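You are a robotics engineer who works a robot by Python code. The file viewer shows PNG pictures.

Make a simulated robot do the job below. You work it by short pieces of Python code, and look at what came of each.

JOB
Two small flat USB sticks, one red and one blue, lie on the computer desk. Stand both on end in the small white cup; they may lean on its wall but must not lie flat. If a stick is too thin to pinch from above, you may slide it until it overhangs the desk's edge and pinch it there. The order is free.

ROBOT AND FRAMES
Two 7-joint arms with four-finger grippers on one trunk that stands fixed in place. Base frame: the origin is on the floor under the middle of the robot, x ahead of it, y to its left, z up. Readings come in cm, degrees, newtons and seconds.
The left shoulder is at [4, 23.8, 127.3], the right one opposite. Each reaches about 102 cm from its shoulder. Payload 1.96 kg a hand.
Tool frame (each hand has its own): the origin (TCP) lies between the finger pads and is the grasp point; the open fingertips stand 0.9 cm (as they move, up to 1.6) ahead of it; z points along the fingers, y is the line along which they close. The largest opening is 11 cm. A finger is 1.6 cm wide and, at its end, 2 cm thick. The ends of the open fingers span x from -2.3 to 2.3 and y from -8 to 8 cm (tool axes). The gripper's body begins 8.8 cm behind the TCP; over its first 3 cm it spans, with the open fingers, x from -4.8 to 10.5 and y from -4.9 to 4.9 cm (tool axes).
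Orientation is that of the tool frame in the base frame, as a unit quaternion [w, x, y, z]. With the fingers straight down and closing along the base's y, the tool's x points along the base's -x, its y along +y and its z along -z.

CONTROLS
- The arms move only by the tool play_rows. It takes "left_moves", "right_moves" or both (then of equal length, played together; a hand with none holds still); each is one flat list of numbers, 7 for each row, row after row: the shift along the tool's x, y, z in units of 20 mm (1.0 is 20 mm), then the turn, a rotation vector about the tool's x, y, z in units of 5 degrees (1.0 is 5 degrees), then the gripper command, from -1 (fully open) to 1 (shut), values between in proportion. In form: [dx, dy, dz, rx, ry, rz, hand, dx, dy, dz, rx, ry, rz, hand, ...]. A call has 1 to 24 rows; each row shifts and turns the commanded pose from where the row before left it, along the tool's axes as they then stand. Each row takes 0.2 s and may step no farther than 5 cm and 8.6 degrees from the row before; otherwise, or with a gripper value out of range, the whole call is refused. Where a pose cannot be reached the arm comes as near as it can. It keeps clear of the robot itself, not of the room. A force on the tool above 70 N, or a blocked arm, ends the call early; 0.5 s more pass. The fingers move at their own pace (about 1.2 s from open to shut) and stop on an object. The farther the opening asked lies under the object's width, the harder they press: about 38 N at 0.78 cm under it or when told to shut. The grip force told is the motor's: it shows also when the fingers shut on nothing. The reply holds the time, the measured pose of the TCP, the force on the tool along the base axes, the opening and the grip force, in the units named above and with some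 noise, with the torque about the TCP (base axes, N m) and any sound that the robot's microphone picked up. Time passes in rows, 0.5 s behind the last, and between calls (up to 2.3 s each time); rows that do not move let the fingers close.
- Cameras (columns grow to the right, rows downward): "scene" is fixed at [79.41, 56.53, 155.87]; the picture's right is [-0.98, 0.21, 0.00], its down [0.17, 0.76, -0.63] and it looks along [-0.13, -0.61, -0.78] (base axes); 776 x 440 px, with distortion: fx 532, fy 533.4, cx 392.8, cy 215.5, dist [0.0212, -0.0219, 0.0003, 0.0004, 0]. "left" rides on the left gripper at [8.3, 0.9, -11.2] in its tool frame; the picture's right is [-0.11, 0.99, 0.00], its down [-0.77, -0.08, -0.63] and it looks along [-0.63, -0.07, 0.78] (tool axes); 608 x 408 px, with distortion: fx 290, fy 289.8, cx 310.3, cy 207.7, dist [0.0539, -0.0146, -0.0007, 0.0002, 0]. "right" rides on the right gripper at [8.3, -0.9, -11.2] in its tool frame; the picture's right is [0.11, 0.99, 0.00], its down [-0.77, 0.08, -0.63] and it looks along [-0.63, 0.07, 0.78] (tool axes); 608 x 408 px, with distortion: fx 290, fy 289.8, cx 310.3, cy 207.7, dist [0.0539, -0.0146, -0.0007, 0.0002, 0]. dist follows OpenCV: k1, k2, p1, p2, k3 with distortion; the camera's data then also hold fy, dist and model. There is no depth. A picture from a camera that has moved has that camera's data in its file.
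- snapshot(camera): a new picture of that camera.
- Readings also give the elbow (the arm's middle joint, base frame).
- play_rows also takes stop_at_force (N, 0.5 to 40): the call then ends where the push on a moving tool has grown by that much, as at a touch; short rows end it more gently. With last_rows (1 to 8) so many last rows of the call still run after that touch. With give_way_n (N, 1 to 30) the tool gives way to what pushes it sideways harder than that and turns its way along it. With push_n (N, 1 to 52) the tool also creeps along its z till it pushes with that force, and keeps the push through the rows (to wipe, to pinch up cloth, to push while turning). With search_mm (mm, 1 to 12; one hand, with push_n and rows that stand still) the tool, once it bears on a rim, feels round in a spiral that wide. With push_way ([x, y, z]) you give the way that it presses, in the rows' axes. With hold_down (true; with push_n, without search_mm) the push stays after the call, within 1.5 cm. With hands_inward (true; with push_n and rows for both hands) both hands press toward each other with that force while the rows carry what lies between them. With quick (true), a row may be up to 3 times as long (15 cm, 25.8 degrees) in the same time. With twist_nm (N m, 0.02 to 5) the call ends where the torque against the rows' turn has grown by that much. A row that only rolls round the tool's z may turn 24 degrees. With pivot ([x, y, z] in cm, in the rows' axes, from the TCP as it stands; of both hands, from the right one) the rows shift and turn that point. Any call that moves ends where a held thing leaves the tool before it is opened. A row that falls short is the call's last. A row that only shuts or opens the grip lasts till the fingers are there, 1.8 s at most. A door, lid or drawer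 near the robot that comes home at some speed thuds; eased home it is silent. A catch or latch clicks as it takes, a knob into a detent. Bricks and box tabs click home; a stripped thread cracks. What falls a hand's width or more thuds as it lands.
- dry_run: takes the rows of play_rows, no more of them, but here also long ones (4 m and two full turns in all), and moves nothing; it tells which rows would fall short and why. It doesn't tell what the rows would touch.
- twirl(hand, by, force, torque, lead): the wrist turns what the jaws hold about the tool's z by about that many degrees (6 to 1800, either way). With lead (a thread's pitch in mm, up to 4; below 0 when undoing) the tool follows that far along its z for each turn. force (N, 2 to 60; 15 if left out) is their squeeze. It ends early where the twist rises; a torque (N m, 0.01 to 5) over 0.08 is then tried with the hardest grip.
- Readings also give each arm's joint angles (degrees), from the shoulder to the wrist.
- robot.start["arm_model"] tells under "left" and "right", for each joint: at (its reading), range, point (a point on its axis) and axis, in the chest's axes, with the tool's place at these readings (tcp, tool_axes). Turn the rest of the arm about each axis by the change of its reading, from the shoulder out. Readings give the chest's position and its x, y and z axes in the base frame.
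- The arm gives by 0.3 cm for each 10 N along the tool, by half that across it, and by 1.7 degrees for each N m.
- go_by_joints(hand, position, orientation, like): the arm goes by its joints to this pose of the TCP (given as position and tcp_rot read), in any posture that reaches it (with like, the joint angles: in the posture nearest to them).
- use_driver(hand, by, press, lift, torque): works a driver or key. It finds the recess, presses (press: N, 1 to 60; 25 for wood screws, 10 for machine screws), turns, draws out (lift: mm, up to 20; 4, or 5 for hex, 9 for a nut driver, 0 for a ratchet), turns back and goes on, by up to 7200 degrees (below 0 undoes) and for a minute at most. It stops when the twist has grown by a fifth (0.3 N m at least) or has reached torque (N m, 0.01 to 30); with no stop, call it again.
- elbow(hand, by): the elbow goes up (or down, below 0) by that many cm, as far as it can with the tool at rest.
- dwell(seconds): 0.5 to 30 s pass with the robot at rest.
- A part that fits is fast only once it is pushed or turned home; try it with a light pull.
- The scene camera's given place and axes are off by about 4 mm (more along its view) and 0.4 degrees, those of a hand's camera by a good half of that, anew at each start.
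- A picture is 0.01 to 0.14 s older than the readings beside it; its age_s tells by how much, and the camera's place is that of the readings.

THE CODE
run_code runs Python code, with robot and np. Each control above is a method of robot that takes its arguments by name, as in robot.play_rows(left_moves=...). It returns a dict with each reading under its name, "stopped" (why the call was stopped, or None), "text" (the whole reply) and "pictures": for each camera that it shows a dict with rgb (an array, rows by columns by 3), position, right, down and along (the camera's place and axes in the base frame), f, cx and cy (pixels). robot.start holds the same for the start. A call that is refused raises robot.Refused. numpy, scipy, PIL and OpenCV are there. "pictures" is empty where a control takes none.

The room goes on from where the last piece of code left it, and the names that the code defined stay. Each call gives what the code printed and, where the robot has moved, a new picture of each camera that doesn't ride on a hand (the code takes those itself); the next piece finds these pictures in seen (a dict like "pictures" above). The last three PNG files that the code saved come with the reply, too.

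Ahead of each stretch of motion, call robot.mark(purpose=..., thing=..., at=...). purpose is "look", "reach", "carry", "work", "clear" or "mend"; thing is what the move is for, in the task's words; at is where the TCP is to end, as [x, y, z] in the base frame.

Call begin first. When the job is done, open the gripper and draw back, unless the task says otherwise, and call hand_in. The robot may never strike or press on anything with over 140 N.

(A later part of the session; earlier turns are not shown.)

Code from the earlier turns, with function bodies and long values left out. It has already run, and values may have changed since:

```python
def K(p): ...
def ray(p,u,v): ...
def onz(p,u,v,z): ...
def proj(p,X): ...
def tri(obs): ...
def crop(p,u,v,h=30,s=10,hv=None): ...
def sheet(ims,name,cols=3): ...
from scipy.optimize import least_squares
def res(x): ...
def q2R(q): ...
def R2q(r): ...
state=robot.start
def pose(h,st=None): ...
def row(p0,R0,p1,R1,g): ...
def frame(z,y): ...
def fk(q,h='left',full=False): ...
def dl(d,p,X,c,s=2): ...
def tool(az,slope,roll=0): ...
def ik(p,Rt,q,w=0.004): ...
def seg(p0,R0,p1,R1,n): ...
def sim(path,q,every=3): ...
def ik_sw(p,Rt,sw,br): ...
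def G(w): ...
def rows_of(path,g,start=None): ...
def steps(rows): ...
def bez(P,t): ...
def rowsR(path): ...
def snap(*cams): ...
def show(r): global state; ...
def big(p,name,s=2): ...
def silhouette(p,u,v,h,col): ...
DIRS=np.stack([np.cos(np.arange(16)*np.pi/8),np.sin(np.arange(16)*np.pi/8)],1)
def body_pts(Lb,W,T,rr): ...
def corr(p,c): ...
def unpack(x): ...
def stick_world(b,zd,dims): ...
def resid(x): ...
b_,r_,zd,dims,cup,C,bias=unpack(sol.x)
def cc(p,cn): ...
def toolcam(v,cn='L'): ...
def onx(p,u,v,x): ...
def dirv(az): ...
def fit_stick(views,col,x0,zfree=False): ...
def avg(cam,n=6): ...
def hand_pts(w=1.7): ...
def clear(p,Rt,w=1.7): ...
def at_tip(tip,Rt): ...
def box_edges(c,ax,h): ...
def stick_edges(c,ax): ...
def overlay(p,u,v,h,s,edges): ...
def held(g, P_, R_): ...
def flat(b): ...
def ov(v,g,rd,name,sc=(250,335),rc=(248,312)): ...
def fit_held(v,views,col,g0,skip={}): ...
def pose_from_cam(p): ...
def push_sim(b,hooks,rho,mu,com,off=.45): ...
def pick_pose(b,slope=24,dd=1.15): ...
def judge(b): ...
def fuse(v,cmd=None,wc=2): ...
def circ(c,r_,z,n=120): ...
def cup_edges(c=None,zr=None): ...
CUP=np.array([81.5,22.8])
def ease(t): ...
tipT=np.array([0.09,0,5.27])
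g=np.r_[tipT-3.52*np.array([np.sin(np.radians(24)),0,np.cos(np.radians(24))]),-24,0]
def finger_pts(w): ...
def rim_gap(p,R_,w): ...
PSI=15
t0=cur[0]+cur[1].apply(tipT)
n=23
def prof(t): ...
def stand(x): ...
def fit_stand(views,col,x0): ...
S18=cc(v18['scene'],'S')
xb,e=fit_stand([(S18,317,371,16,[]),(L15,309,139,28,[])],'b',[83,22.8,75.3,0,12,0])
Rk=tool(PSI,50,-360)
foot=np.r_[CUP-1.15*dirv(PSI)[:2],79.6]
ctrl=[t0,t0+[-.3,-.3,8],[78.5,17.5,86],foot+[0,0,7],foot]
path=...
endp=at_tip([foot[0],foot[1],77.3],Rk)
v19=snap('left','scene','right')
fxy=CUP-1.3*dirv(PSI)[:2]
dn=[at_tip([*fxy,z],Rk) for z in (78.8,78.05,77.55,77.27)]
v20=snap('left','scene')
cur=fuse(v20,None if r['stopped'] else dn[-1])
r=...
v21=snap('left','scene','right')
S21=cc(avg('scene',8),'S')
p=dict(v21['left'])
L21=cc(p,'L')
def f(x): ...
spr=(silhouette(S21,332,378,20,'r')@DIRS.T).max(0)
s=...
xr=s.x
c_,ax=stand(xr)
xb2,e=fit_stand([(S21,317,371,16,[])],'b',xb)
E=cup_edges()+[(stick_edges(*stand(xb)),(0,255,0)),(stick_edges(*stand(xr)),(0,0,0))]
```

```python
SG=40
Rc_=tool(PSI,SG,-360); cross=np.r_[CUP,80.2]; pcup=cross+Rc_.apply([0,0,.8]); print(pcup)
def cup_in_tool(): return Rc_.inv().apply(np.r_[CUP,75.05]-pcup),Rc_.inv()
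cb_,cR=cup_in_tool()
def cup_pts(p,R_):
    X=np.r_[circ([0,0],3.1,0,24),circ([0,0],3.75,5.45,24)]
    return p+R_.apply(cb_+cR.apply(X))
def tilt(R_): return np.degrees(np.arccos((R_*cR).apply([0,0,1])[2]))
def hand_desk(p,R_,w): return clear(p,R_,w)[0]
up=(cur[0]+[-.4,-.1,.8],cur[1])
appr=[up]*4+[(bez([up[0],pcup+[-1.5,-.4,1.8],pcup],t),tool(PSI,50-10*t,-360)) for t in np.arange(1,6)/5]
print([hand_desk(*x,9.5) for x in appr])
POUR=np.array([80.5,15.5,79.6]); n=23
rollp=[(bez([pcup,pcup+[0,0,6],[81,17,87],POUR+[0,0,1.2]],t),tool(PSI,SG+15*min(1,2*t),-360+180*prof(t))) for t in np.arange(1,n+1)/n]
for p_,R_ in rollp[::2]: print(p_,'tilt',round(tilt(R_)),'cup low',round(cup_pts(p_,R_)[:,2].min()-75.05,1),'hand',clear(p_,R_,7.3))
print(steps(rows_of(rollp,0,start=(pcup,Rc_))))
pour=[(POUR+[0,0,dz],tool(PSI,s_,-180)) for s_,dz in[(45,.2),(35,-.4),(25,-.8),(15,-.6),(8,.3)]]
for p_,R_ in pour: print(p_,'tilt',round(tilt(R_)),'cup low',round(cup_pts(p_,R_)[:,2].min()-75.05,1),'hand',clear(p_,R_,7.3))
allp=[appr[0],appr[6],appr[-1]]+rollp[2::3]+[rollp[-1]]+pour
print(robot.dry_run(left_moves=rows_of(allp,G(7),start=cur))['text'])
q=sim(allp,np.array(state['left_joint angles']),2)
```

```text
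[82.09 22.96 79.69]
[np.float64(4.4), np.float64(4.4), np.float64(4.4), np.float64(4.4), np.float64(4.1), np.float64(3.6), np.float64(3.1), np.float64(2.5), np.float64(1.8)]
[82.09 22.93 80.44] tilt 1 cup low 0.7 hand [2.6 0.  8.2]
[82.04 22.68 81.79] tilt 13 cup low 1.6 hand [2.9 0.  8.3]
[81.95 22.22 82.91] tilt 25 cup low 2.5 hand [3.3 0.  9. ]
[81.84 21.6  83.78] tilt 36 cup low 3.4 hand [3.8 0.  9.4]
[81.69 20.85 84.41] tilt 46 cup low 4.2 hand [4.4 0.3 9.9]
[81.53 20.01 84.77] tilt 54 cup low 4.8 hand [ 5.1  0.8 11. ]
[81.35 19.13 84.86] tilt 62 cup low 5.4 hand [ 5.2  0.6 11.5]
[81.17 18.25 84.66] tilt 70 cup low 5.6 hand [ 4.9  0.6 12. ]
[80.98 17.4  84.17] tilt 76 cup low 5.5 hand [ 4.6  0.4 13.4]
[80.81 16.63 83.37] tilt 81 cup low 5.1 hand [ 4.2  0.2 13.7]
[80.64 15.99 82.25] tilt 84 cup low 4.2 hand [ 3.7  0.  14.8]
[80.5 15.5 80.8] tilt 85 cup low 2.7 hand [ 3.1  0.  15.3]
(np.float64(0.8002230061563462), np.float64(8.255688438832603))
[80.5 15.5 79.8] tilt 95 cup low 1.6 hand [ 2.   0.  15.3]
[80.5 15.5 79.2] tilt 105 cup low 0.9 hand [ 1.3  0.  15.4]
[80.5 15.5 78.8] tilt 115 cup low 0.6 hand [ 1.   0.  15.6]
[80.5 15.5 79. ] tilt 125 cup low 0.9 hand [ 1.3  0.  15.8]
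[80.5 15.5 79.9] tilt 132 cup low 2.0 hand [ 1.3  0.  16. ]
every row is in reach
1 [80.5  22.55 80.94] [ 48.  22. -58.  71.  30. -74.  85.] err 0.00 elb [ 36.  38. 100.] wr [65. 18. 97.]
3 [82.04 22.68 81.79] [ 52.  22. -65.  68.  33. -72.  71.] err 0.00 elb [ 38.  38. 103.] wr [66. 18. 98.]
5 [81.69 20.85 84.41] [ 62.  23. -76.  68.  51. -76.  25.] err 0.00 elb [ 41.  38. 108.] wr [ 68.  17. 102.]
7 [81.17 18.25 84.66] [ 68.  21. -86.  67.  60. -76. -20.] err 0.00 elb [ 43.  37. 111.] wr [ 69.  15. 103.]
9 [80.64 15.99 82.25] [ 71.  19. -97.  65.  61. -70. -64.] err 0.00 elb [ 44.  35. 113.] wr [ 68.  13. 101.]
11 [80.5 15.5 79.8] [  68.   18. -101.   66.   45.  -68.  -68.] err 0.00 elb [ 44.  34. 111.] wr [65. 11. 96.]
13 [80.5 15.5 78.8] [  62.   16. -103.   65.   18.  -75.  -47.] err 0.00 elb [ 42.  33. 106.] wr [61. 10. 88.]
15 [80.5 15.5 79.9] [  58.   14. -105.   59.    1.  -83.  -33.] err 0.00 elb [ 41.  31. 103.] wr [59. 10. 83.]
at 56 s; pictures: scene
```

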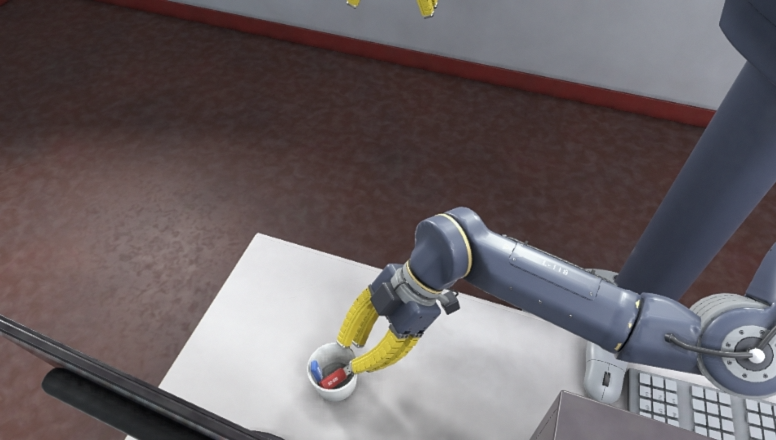

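```python
robot.mark(purpose='mend',thing='white cup, to tip out the red USB stick that fell flat in it',at=[float(x) for x in pcup])
upp=cur[0]+[-.4,-.1,.9]
p1=[(cur[0]+(upp-cur[0])*t,tool(PSI,50-3*t,-360)) for t in(.6,.85,1,1)]
r=robot.play_rows(left_moves=rows_of(p1,[G(2.3),G(9.5),G(9.5),G(9.5)],start=cur)); show(r)
if r['left_width']>9:
    p2=[(bez([upp,pcup+[-1.2,-.32,1.5],pcup],t),tool(PSI,47-7*t,-360)) for t in np.arange(1,6)/5]
    r=robot.play_rows(left_moves=rows_of(p2,G(9.5),start=p1[-1]),stop_at_force=4); show(r)
    v22=snap('left','scene','right'); cur=fuse(v22,None if r['stopped'] else p2[-1]); print(cur[0])
    sheet([overlay(cc(v22['left'],'L'),305,170,150,3,cup_edges()),overlay(cc(v22['scene'],'S'),338,365,50,9,cup_edges())],'q1.png',2)
    big(v22['left'],'q2.png')
```

```text
stopped None | p [76.66, 21.52, 82.34] w 9.53 gf 1.6 F [0.0, 0.5, -0.4] q [45.3, 23.9, -56.0, 80.5, 35.4, -84.3, 87.8] elb [34.77, 39.16, 99.61]
stopped None | p [82.11, 22.89, 79.8] w 9.53 gf 0.8 F [-0.4, -0.4, 0.2] q [47.3, 20.2, -58.6, 65.8, 22.4, -67.5, 85.6] elb [36.38, 36.43, 99.79]
[82.1  22.89 79.67]
at 60 s; pictures: scene, q1.png, q2.png
```

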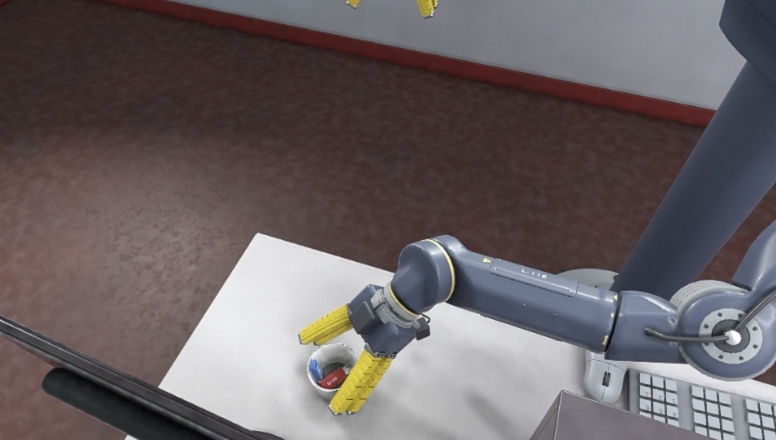

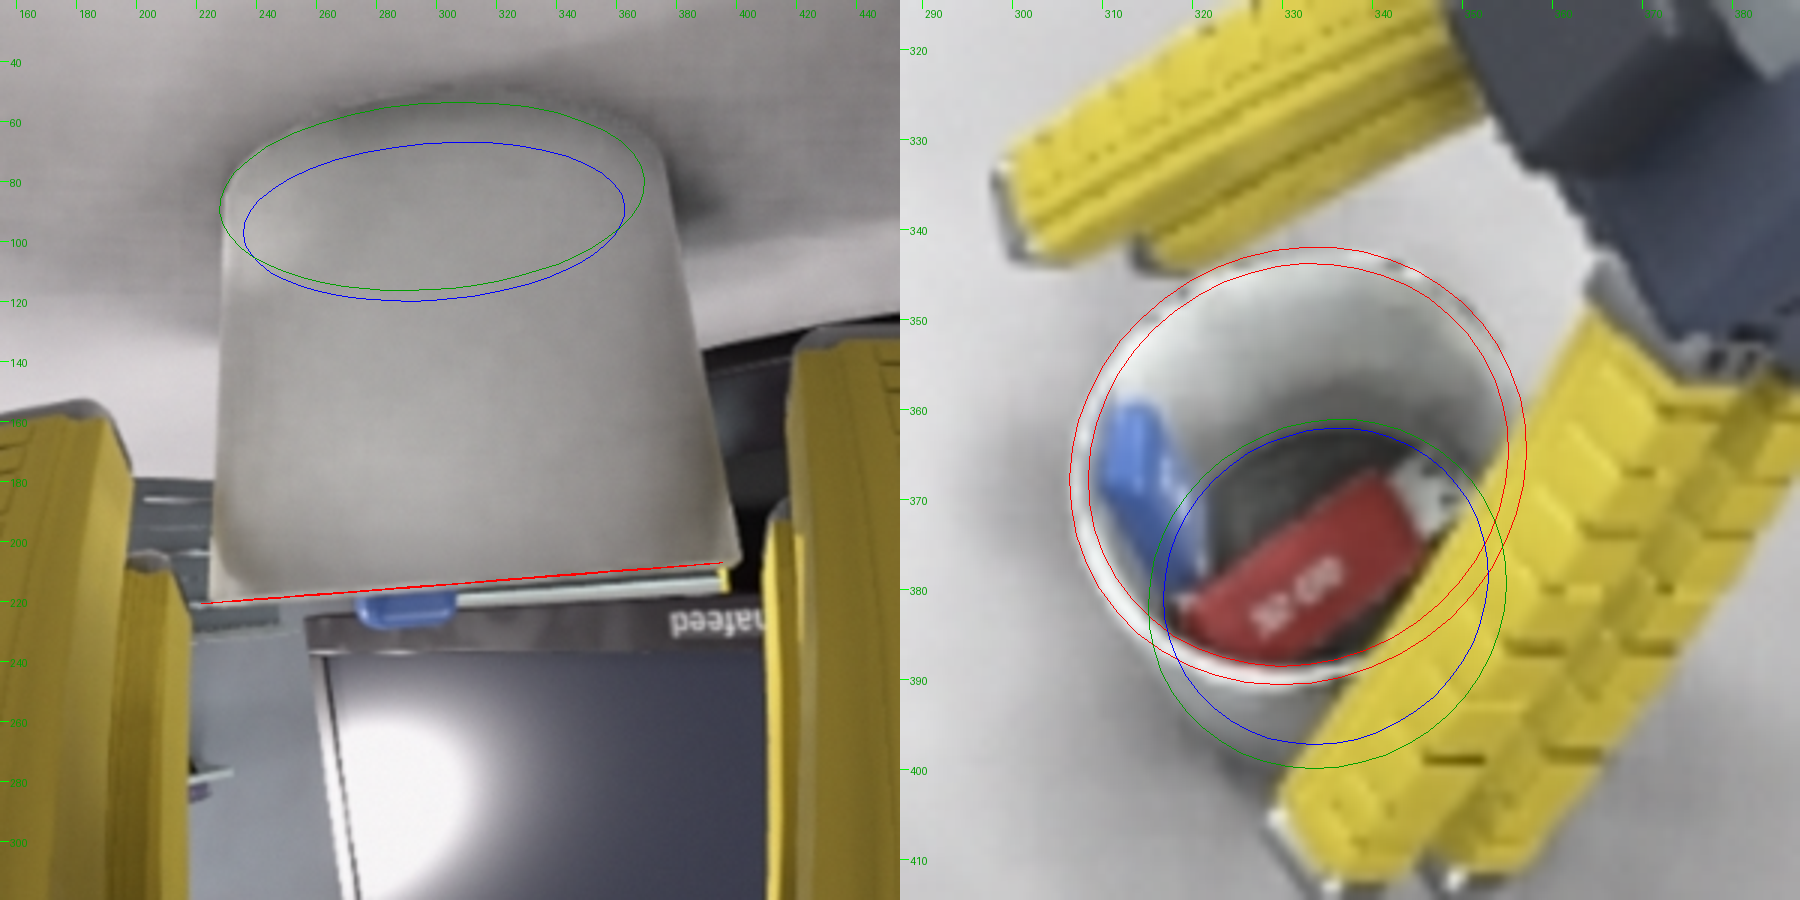

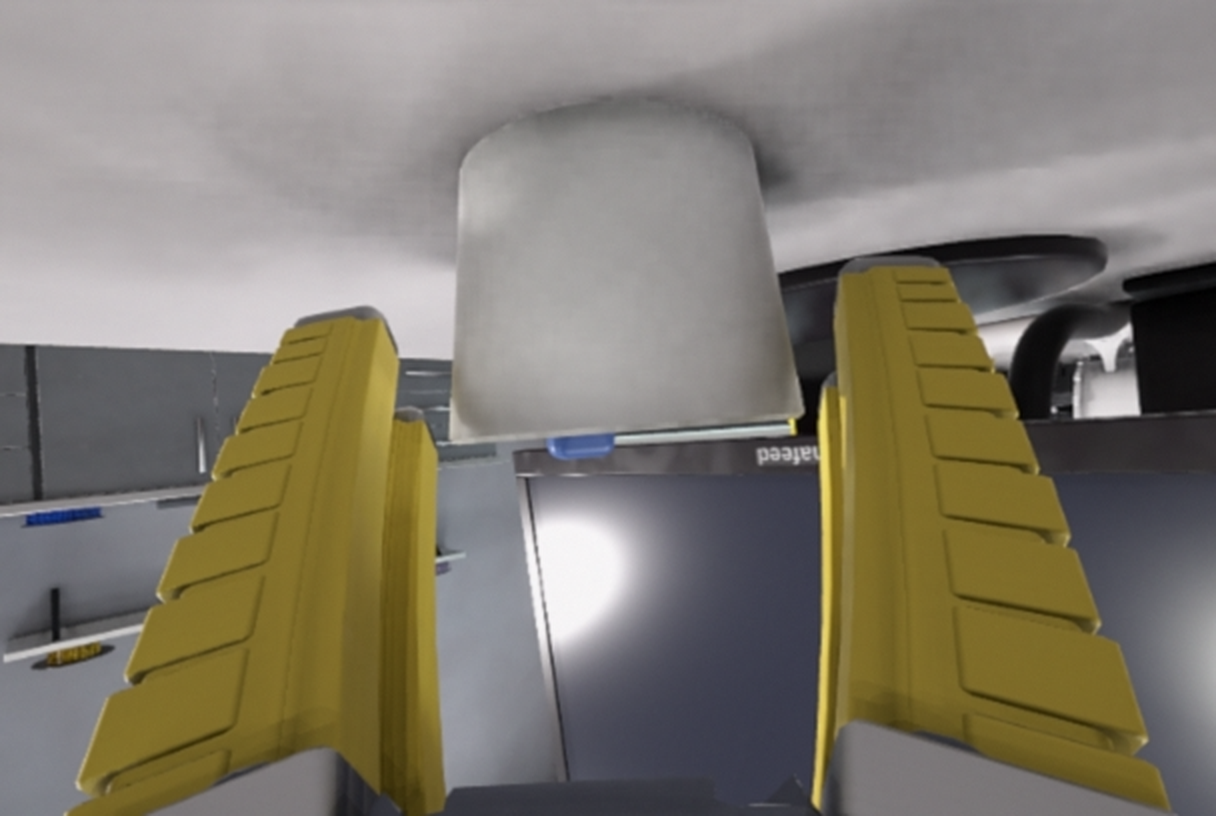

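```python
r=robot.play_rows(left_moves=sum([[0,0,0,0,0,0,G(w)] for w in (8.2,7.6,7.0)],[])); show(r)
v23=snap('left','scene'); cur=fuse(v23,cur); print(cur[0])
sheet([crop(v23['left'],305,170,150,3),crop(v23['scene'],338,365,50,9)],'q3.png',2)
```

```text
stopped None | p [82.08, 22.88, 79.77] w 7.06 gf 1.8 F [0.3, -0.6, 0.7] q [47.9, 20.5, -59.9, 65.9, 22.9, -67.4, 86.5] elb [36.49, 36.87, 99.94]
[82.09 22.85 79.65]
at 62 s; pictures: scene, q3.png
```

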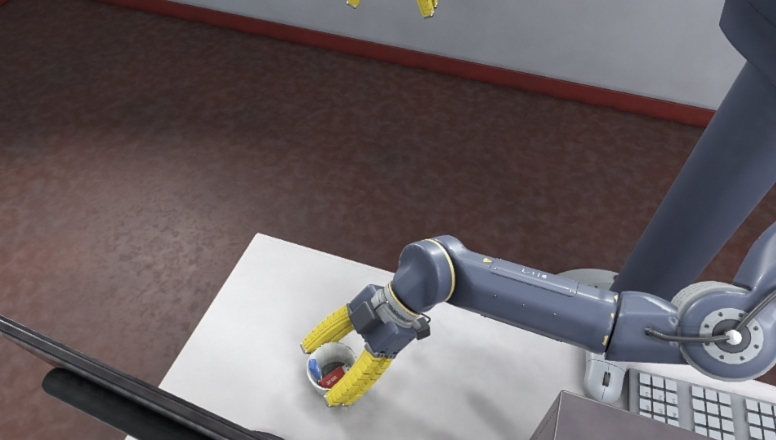

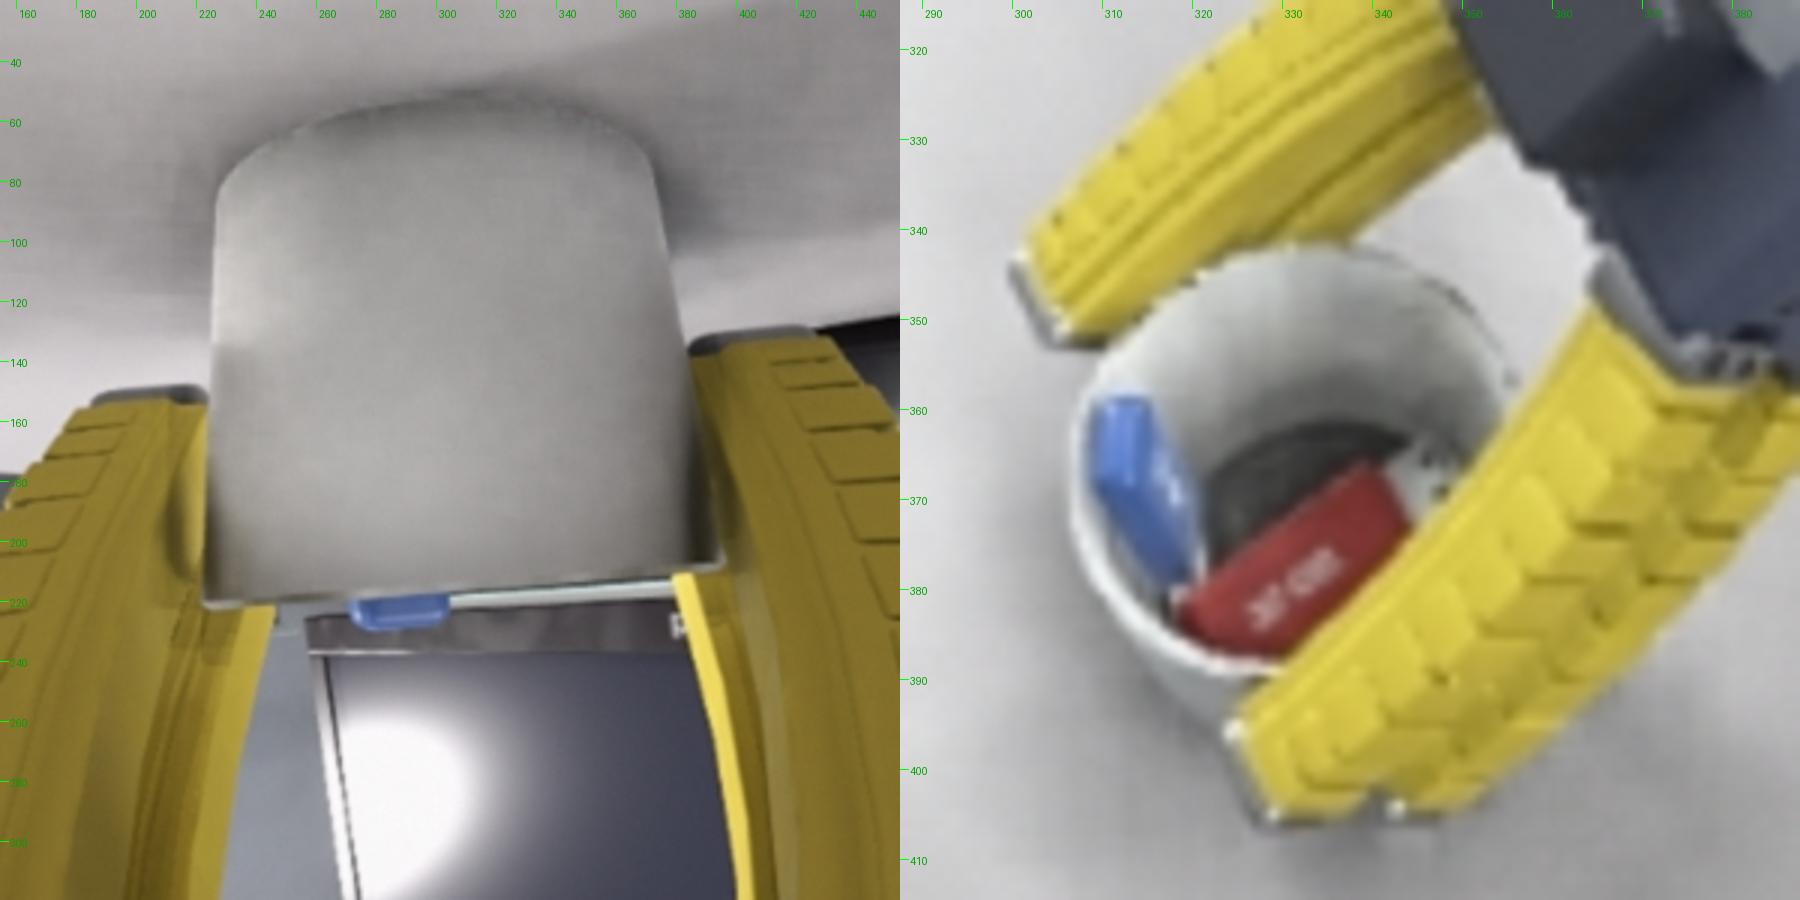

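```python
r=robot.play_rows(left_moves=[0,0,0,0,0,0,G(6.55)]); show(r)
v24=snap('left','scene'); cur=fuse(v24,cur); print(cur[0])
sheet([crop(v24['left'],305,170,150,3),crop(v24['scene'],338,365,50,9)],'q4.png',2)
```

```text
stopped None | p [82.08, 22.89, 79.75] w 7.02 gf 12.4 F [0.1, -0.1, -0.3] q [47.9, 20.5, -60.0, 65.8, 22.9, -67.4, 86.5] elb [36.49, 36.87, 99.94]
[82.09 22.83 79.64]
at 62 s; pictures: scene, q4.png
```

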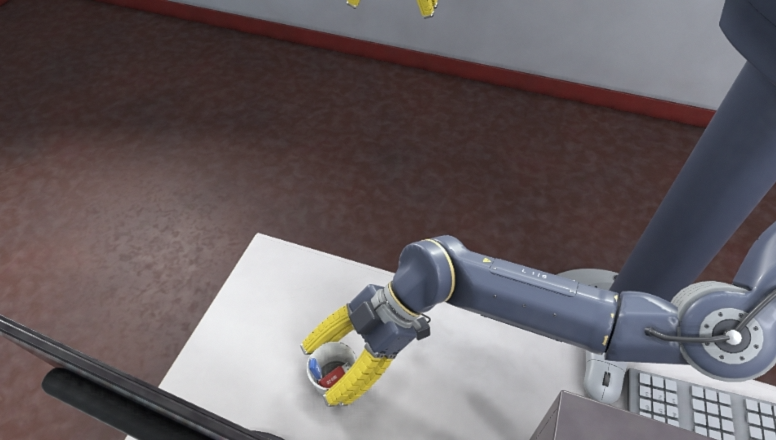

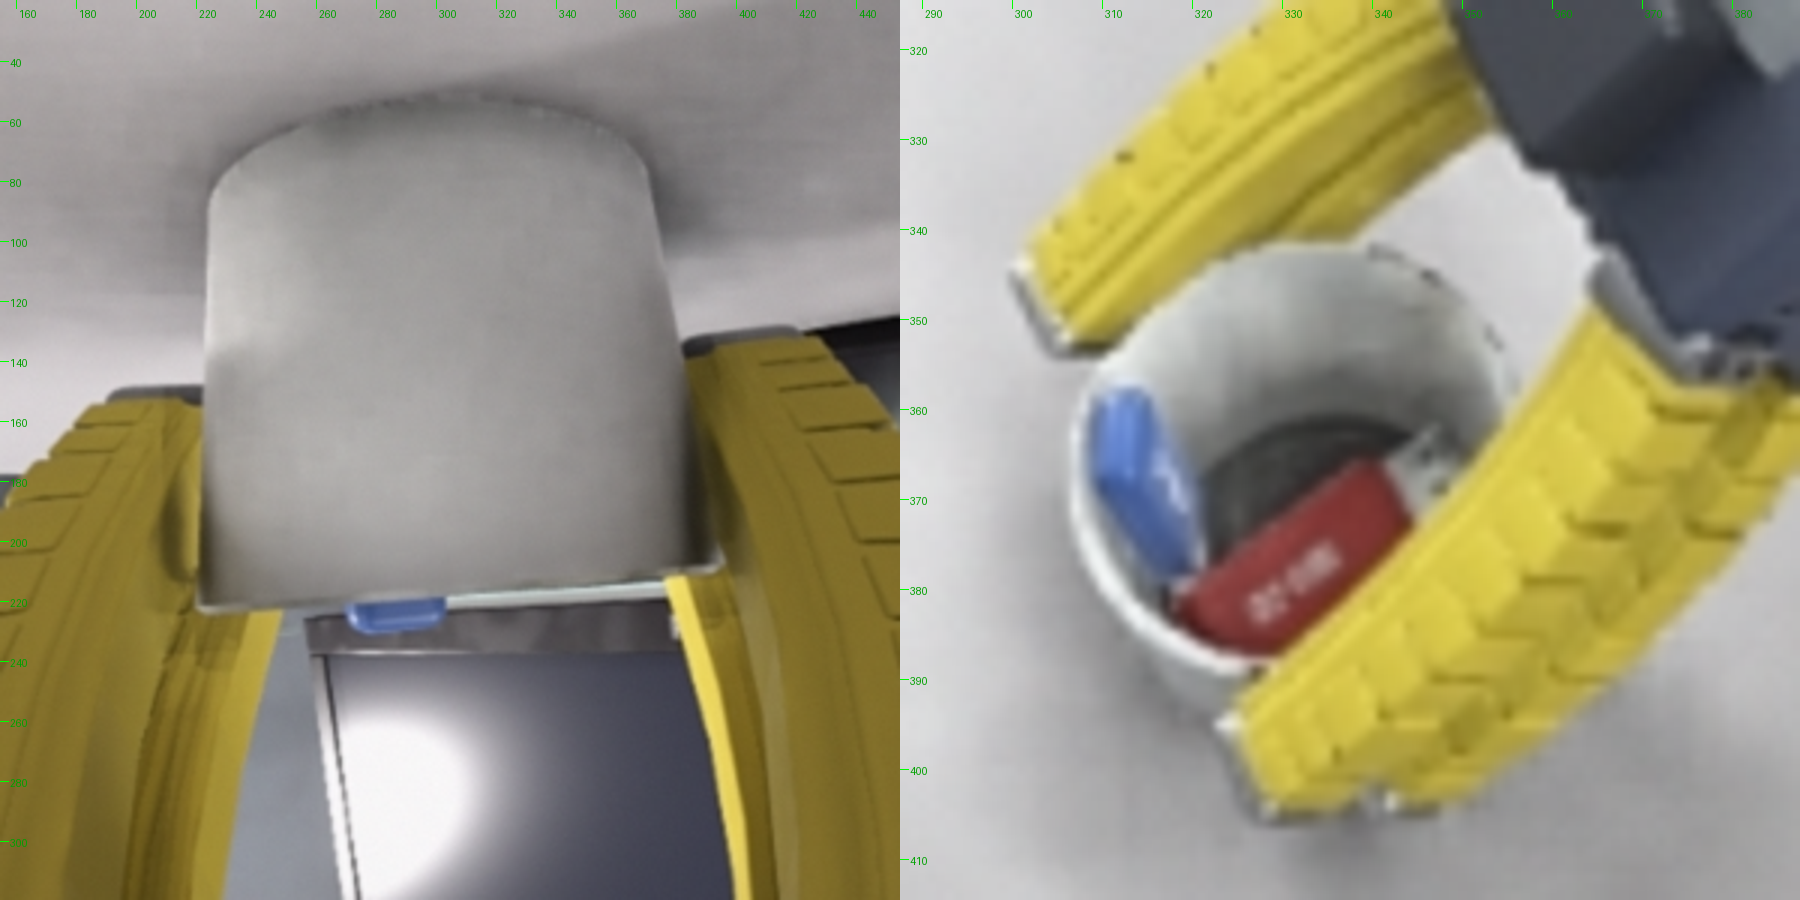

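```python
grip_pose=cur; CUP0=np.array([81.55,22.68])
cb_=cur[1].inv().apply(np.r_[CUP0,75.05]-cur[0]); cR=cur[1].inv(); GC=G(6.55)
POUR=np.array([80.5,15.5,79.6])
def rp_(t):
    s_=40+28*ease(np.clip((t-.02)/.26,0,1))-13*ease(np.clip((t-.72)/.28,0,1))
    ro=np.interp(t,[0,.1,.25,1],[0,0,16,180])
    return bez([cur[0],cur[0]+[-.5,0,7],[80.5,17,86],POUR+[0,0,1.0]],t),tool(PSI,s_,-360+ro)
n=28; rollp=[rp_(t) for t in np.arange(1,n+1)/n]
for p_,R_ in rollp[1::2]:
    gv=(R_*cR).inv().apply([0,0,-1])
    print(p_,'tilt',round(tilt(R_)),'dir',round(np.degrees(np.arctan2(gv[1],gv[0]))),'cup low',round(cup_pts(p_,R_)[:,2].min()-75.05,1),'hand',clear(p_,R_,7.3)[[0,2]])
print(steps(rows_of(rollp,0,start=cur)))
d=robot.dry_run(left_moves=rows_of(rollp[1::2],GC,start=cur))['text'];print(d)
if d.startswith('every') and steps(rows_of(rollp,0,start=cur))[1]<8.6:
    robot.mark(purpose='mend',thing='white cup, to tip out the red USB stick that fell flat in it',at=[float(x) for x in rollp[-1][0]])
    r=robot.play_rows(left_moves=rows_of(rollp[:8],GC,start=cur)); show(r)
    v25=snap('left','scene','right'); cur=fuse(v25,None if r['stopped'] else rollp[7]); print(cur[0])
    sheet([crop(v25['left'],305,170,150,3),crop(v25['scene'],335,345,50,9)],'q5.png',2)
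```

```text
[81.97 22.75 81.02] tilt 3 dir 13 cup low 1.3 hand [3.2 8.4]
[81.84 22.51 82.18] tilt 13 dir 2 cup low 2.1 hand [4.2 8.5]
[81.7  22.13 83.11] tilt 25 dir 2 cup low 2.8 hand [5.1 8.6]
[81.56 21.64 83.83] tilt 31 dir -2 cup low 3.5 hand [5.7 8.6]
[81.4  21.06 84.34] tilt 35 dir -10 cup low 4.1 hand [5.8 9.3]
[81.25 20.42 84.65] tilt 40 dir -13 cup low 4.4 hand [6.  9.8]
[81.11 19.73 84.77] tilt 46 dir -14 cup low 4.7 hand [ 6.  10.5]
[80.97 19.02 84.69] tilt 52 dir -13 cup low 4.8 hand [ 6.1 11. ]
[80.84 18.3  84.43] tilt 57 dir -11 cup low 4.7 hand [ 5.7 10.6]
[80.73 17.61 83.99] tilt 62 dir -7 cup low 4.5 hand [ 5.3 10.9]
[80.63 16.96 83.39] tilt 68 dir -4 cup low 4.2 hand [ 4.6 12.3]
[80.56 16.38 82.61] tilt 75 dir 0 cup low 3.9 hand [ 3.9 13.1]
[80.52 15.88 81.68] tilt 82 dir 6 cup low 3.5 hand [ 3.3 14.6]
[80.5 15.5 80.6] tilt 85 dir 15 cup low 2.5 hand [ 2.9 15.3]
(np.float64(0.723397830231673), np.float64(8.18281271661583))
every row is in reach
stopped None | p [81.61, 21.67, 83.82] w 7.02 gf 13.5 F [-0.5, -0.4, -1.4] q [59.4, 16.8, -57.0, 54.9, 63.6, -88.7, 48.7] elb [42.1, 33.83, 106.85]
[81.6  21.64 83.82]
at 64 s; pictures: scene, q5.png
```

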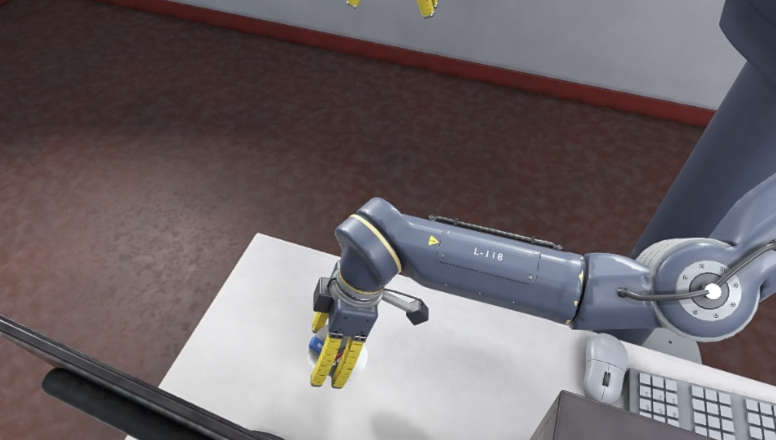

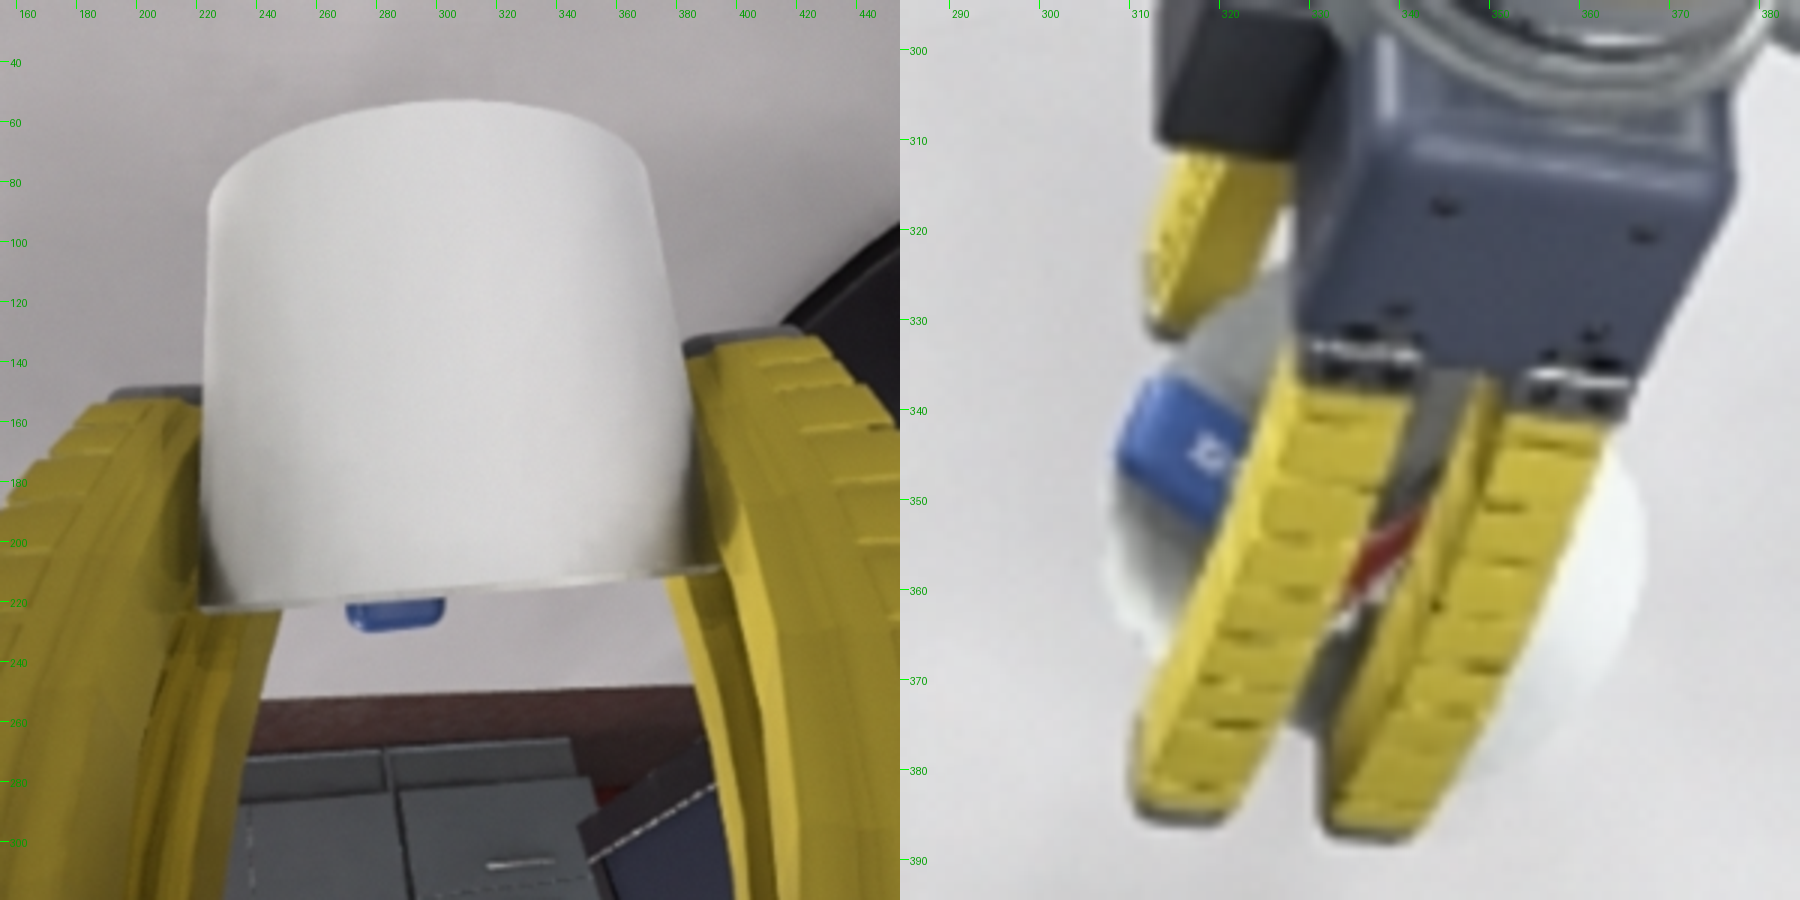

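```python
r=robot.play_rows(left_moves=rows_of(rollp[8:21],GC,start=cur)); show(r)
v26=snap('left','scene','right'); cur=fuse(v26,None if r['stopped'] else rollp[20]); v26['right']=avg('right',6)
if r['stopped'] is None:
    r=robot.play_rows(left_moves=rows_of(rollp[21:],GC,start=cur)); show(r)
    v27=snap('left','scene','right'); cur=fuse(v27,None if r['stopped'] else rollp[-1]); v27['right']=avg('right',6); print(cur[0])
def cr(v,cam,h,s):
    p=cc(v[cam],cam[0].upper()); u=proj(p,v['pose'][0])[0].round().astype(int); return crop(p,int(u[0]),int(u[1]),h,s)
sheet([cr(v26,'right',36,10),cr(v27,'right',36,10),cr(v26,'scene',45,8),cr(v27,'scene',45,8)],'q6.png',2); big(v27['left'],'q7.png')
```

```text
stopped None | p [80.59, 17.33, 83.83] w 7.02 gf 13.6 F [1.4, 0.0, -1.0] q [63.8, 16.8, -71.1, 57.6, 69.5, -85.5, -44.0] elb [43.3, 33.43, 109.09]
stopped None | p [80.43, 15.57, 80.72] w 7.02 gf 14.2 F [-0.1, -0.6, -0.5] q [64.2, 17.6, -85.4, 62.7, 55.3, -73.7, -85.1] elb [43.05, 34.3, 109.03]
[80.47 15.55 80.63]
at 69 s; pictures: scene, q6.png, q7.png
```

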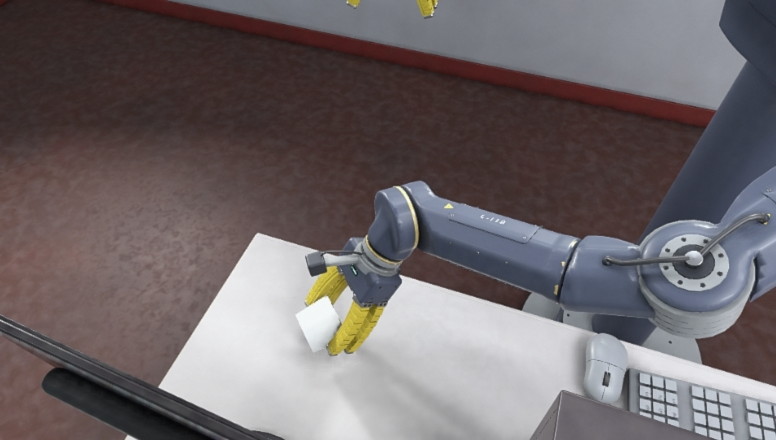

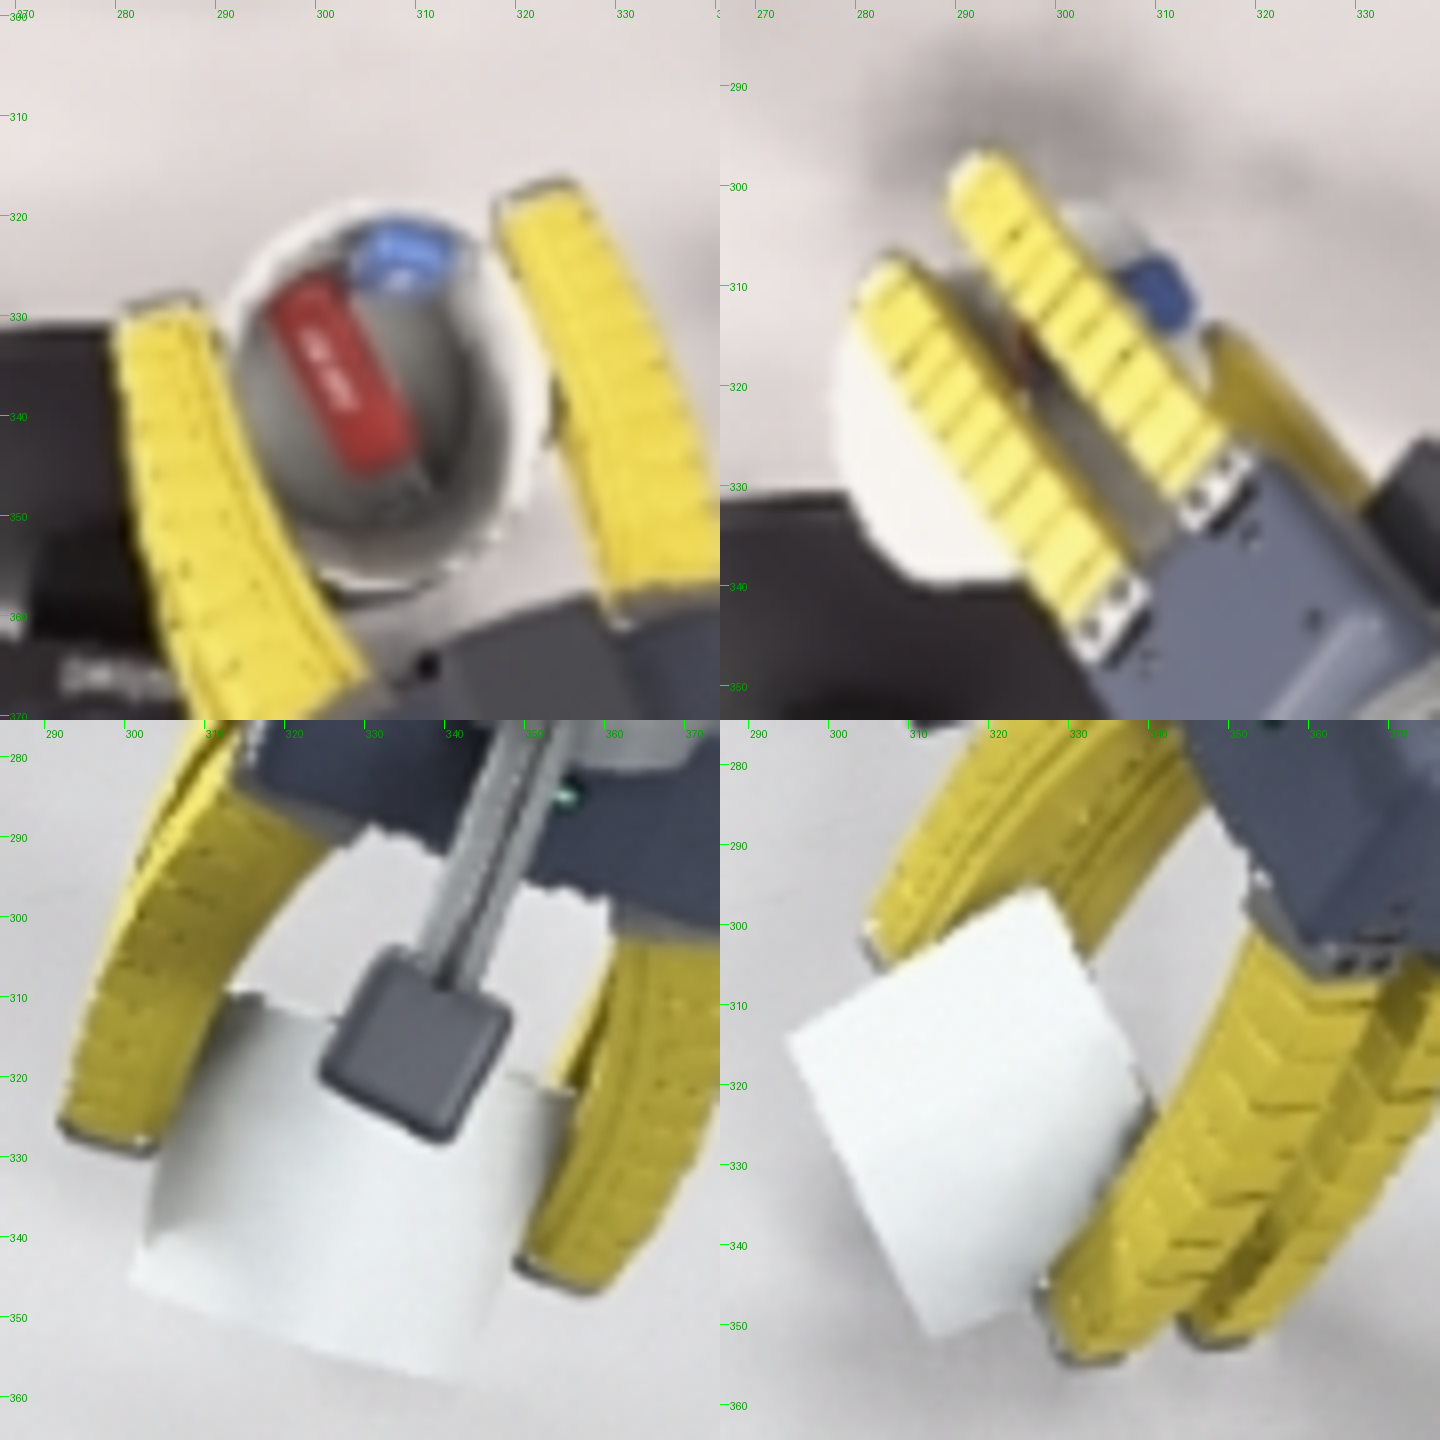

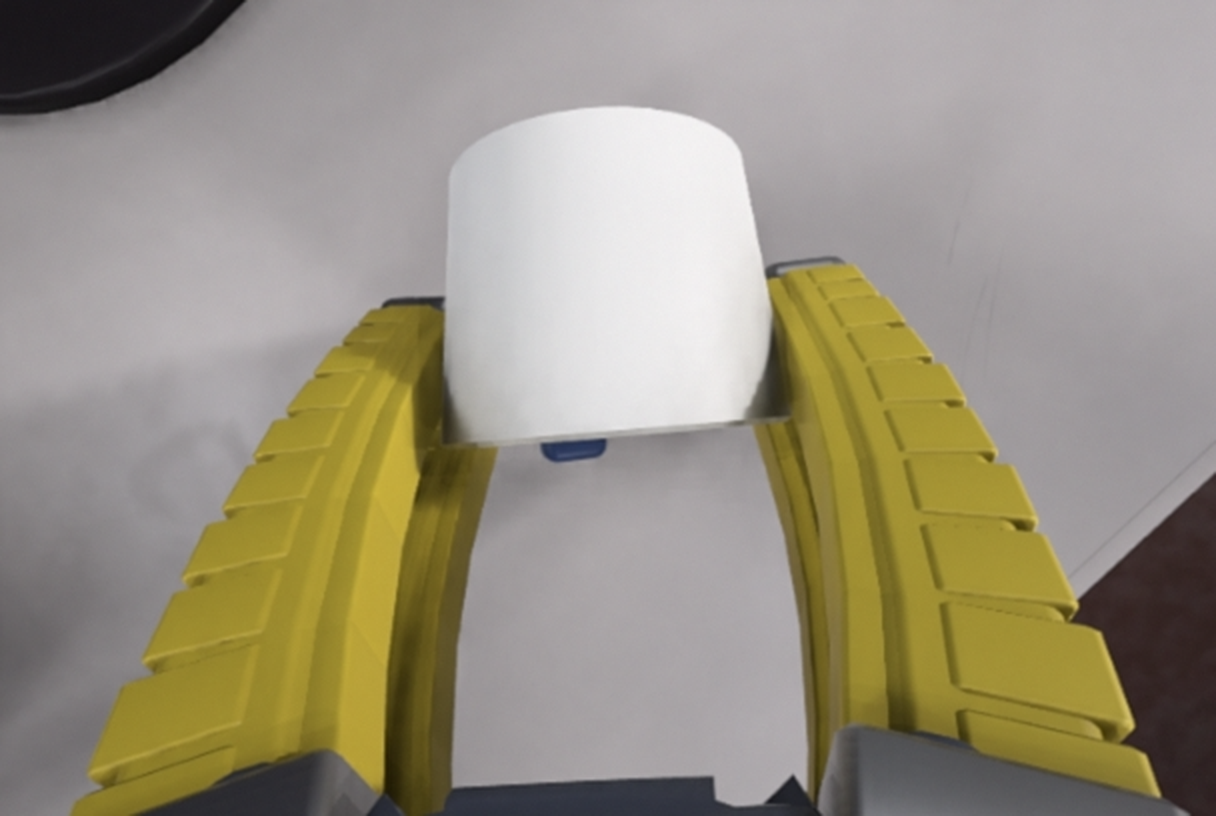

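```python
def pour_pose(T,lip=.7,xy=(80.5,15.5)):
    R_=tool(PSI,140-T,-180); p_=np.array([*xy,80.]); 
    dz=max(75.05+lip-cup_pts(p_,R_)[:,2].min(),.8-clear(p_,R_,7.3)[0]); return p_+[0,0,dz],R_
for T in (85,95,100,105,110,115,120,125,130): 
    x=pour_pose(T); print(T,x[0],round(cup_pts(*x)[:,2].min()-75.05,1),clear(*x,7.3)[0])
pp=[pour_pose(T,l) for T,l in[(87,1.9),(90,1.3),(93,.9),(96,.7),(99,.7)]]
robot.mark(purpose='mend',thing='white cup, to tip out the red USB stick that fell flat in it',at=[float(x) for x in pp[-1][0]])
r=robot.play_rows(left_moves=rows_of(pp,GC,start=cur),stop_at_force=4); show(r)
v28=snap('left','scene','right'); cur=fuse(v28,None if r['stopped'] else pp[-1]); v28['right']=avg('right',6)
sheet([cr(v28,'right',36,10),cr(v28,'scene',45,8)],'q8.png',2); big(v28['left'],'q9.png')
```

```text
85 [80.5  15.5  78.85] 0.7 1.2
95 [80.5 15.5 79. ] 0.7 1.2
100 [80.5  15.5  79.04] 0.7 1.2
105 [80.5  15.5  79.05] 0.7 1.2
110 [80.5  15.5  79.04] 0.7 1.2
115 [80.5  15.5  79.01] 0.7 1.2
120 [80.5  15.5  78.95] 0.7 1.2
125 [80.5  15.5  78.86] 0.7 1.2
130 [80.5 15.5 79. ] 0.9 0.8
stopped None | p [80.55, 15.52, 79.1] w 7.02 gf 13.9 F [-0.2, 0.6, 0.1] q [60.0, 18.0, -88.0, 66.0, 33.5, -71.4, -71.2] elb [41.54, 34.29, 105.86]
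at 70 s; pictures: scene, q8.png, q9.png
```

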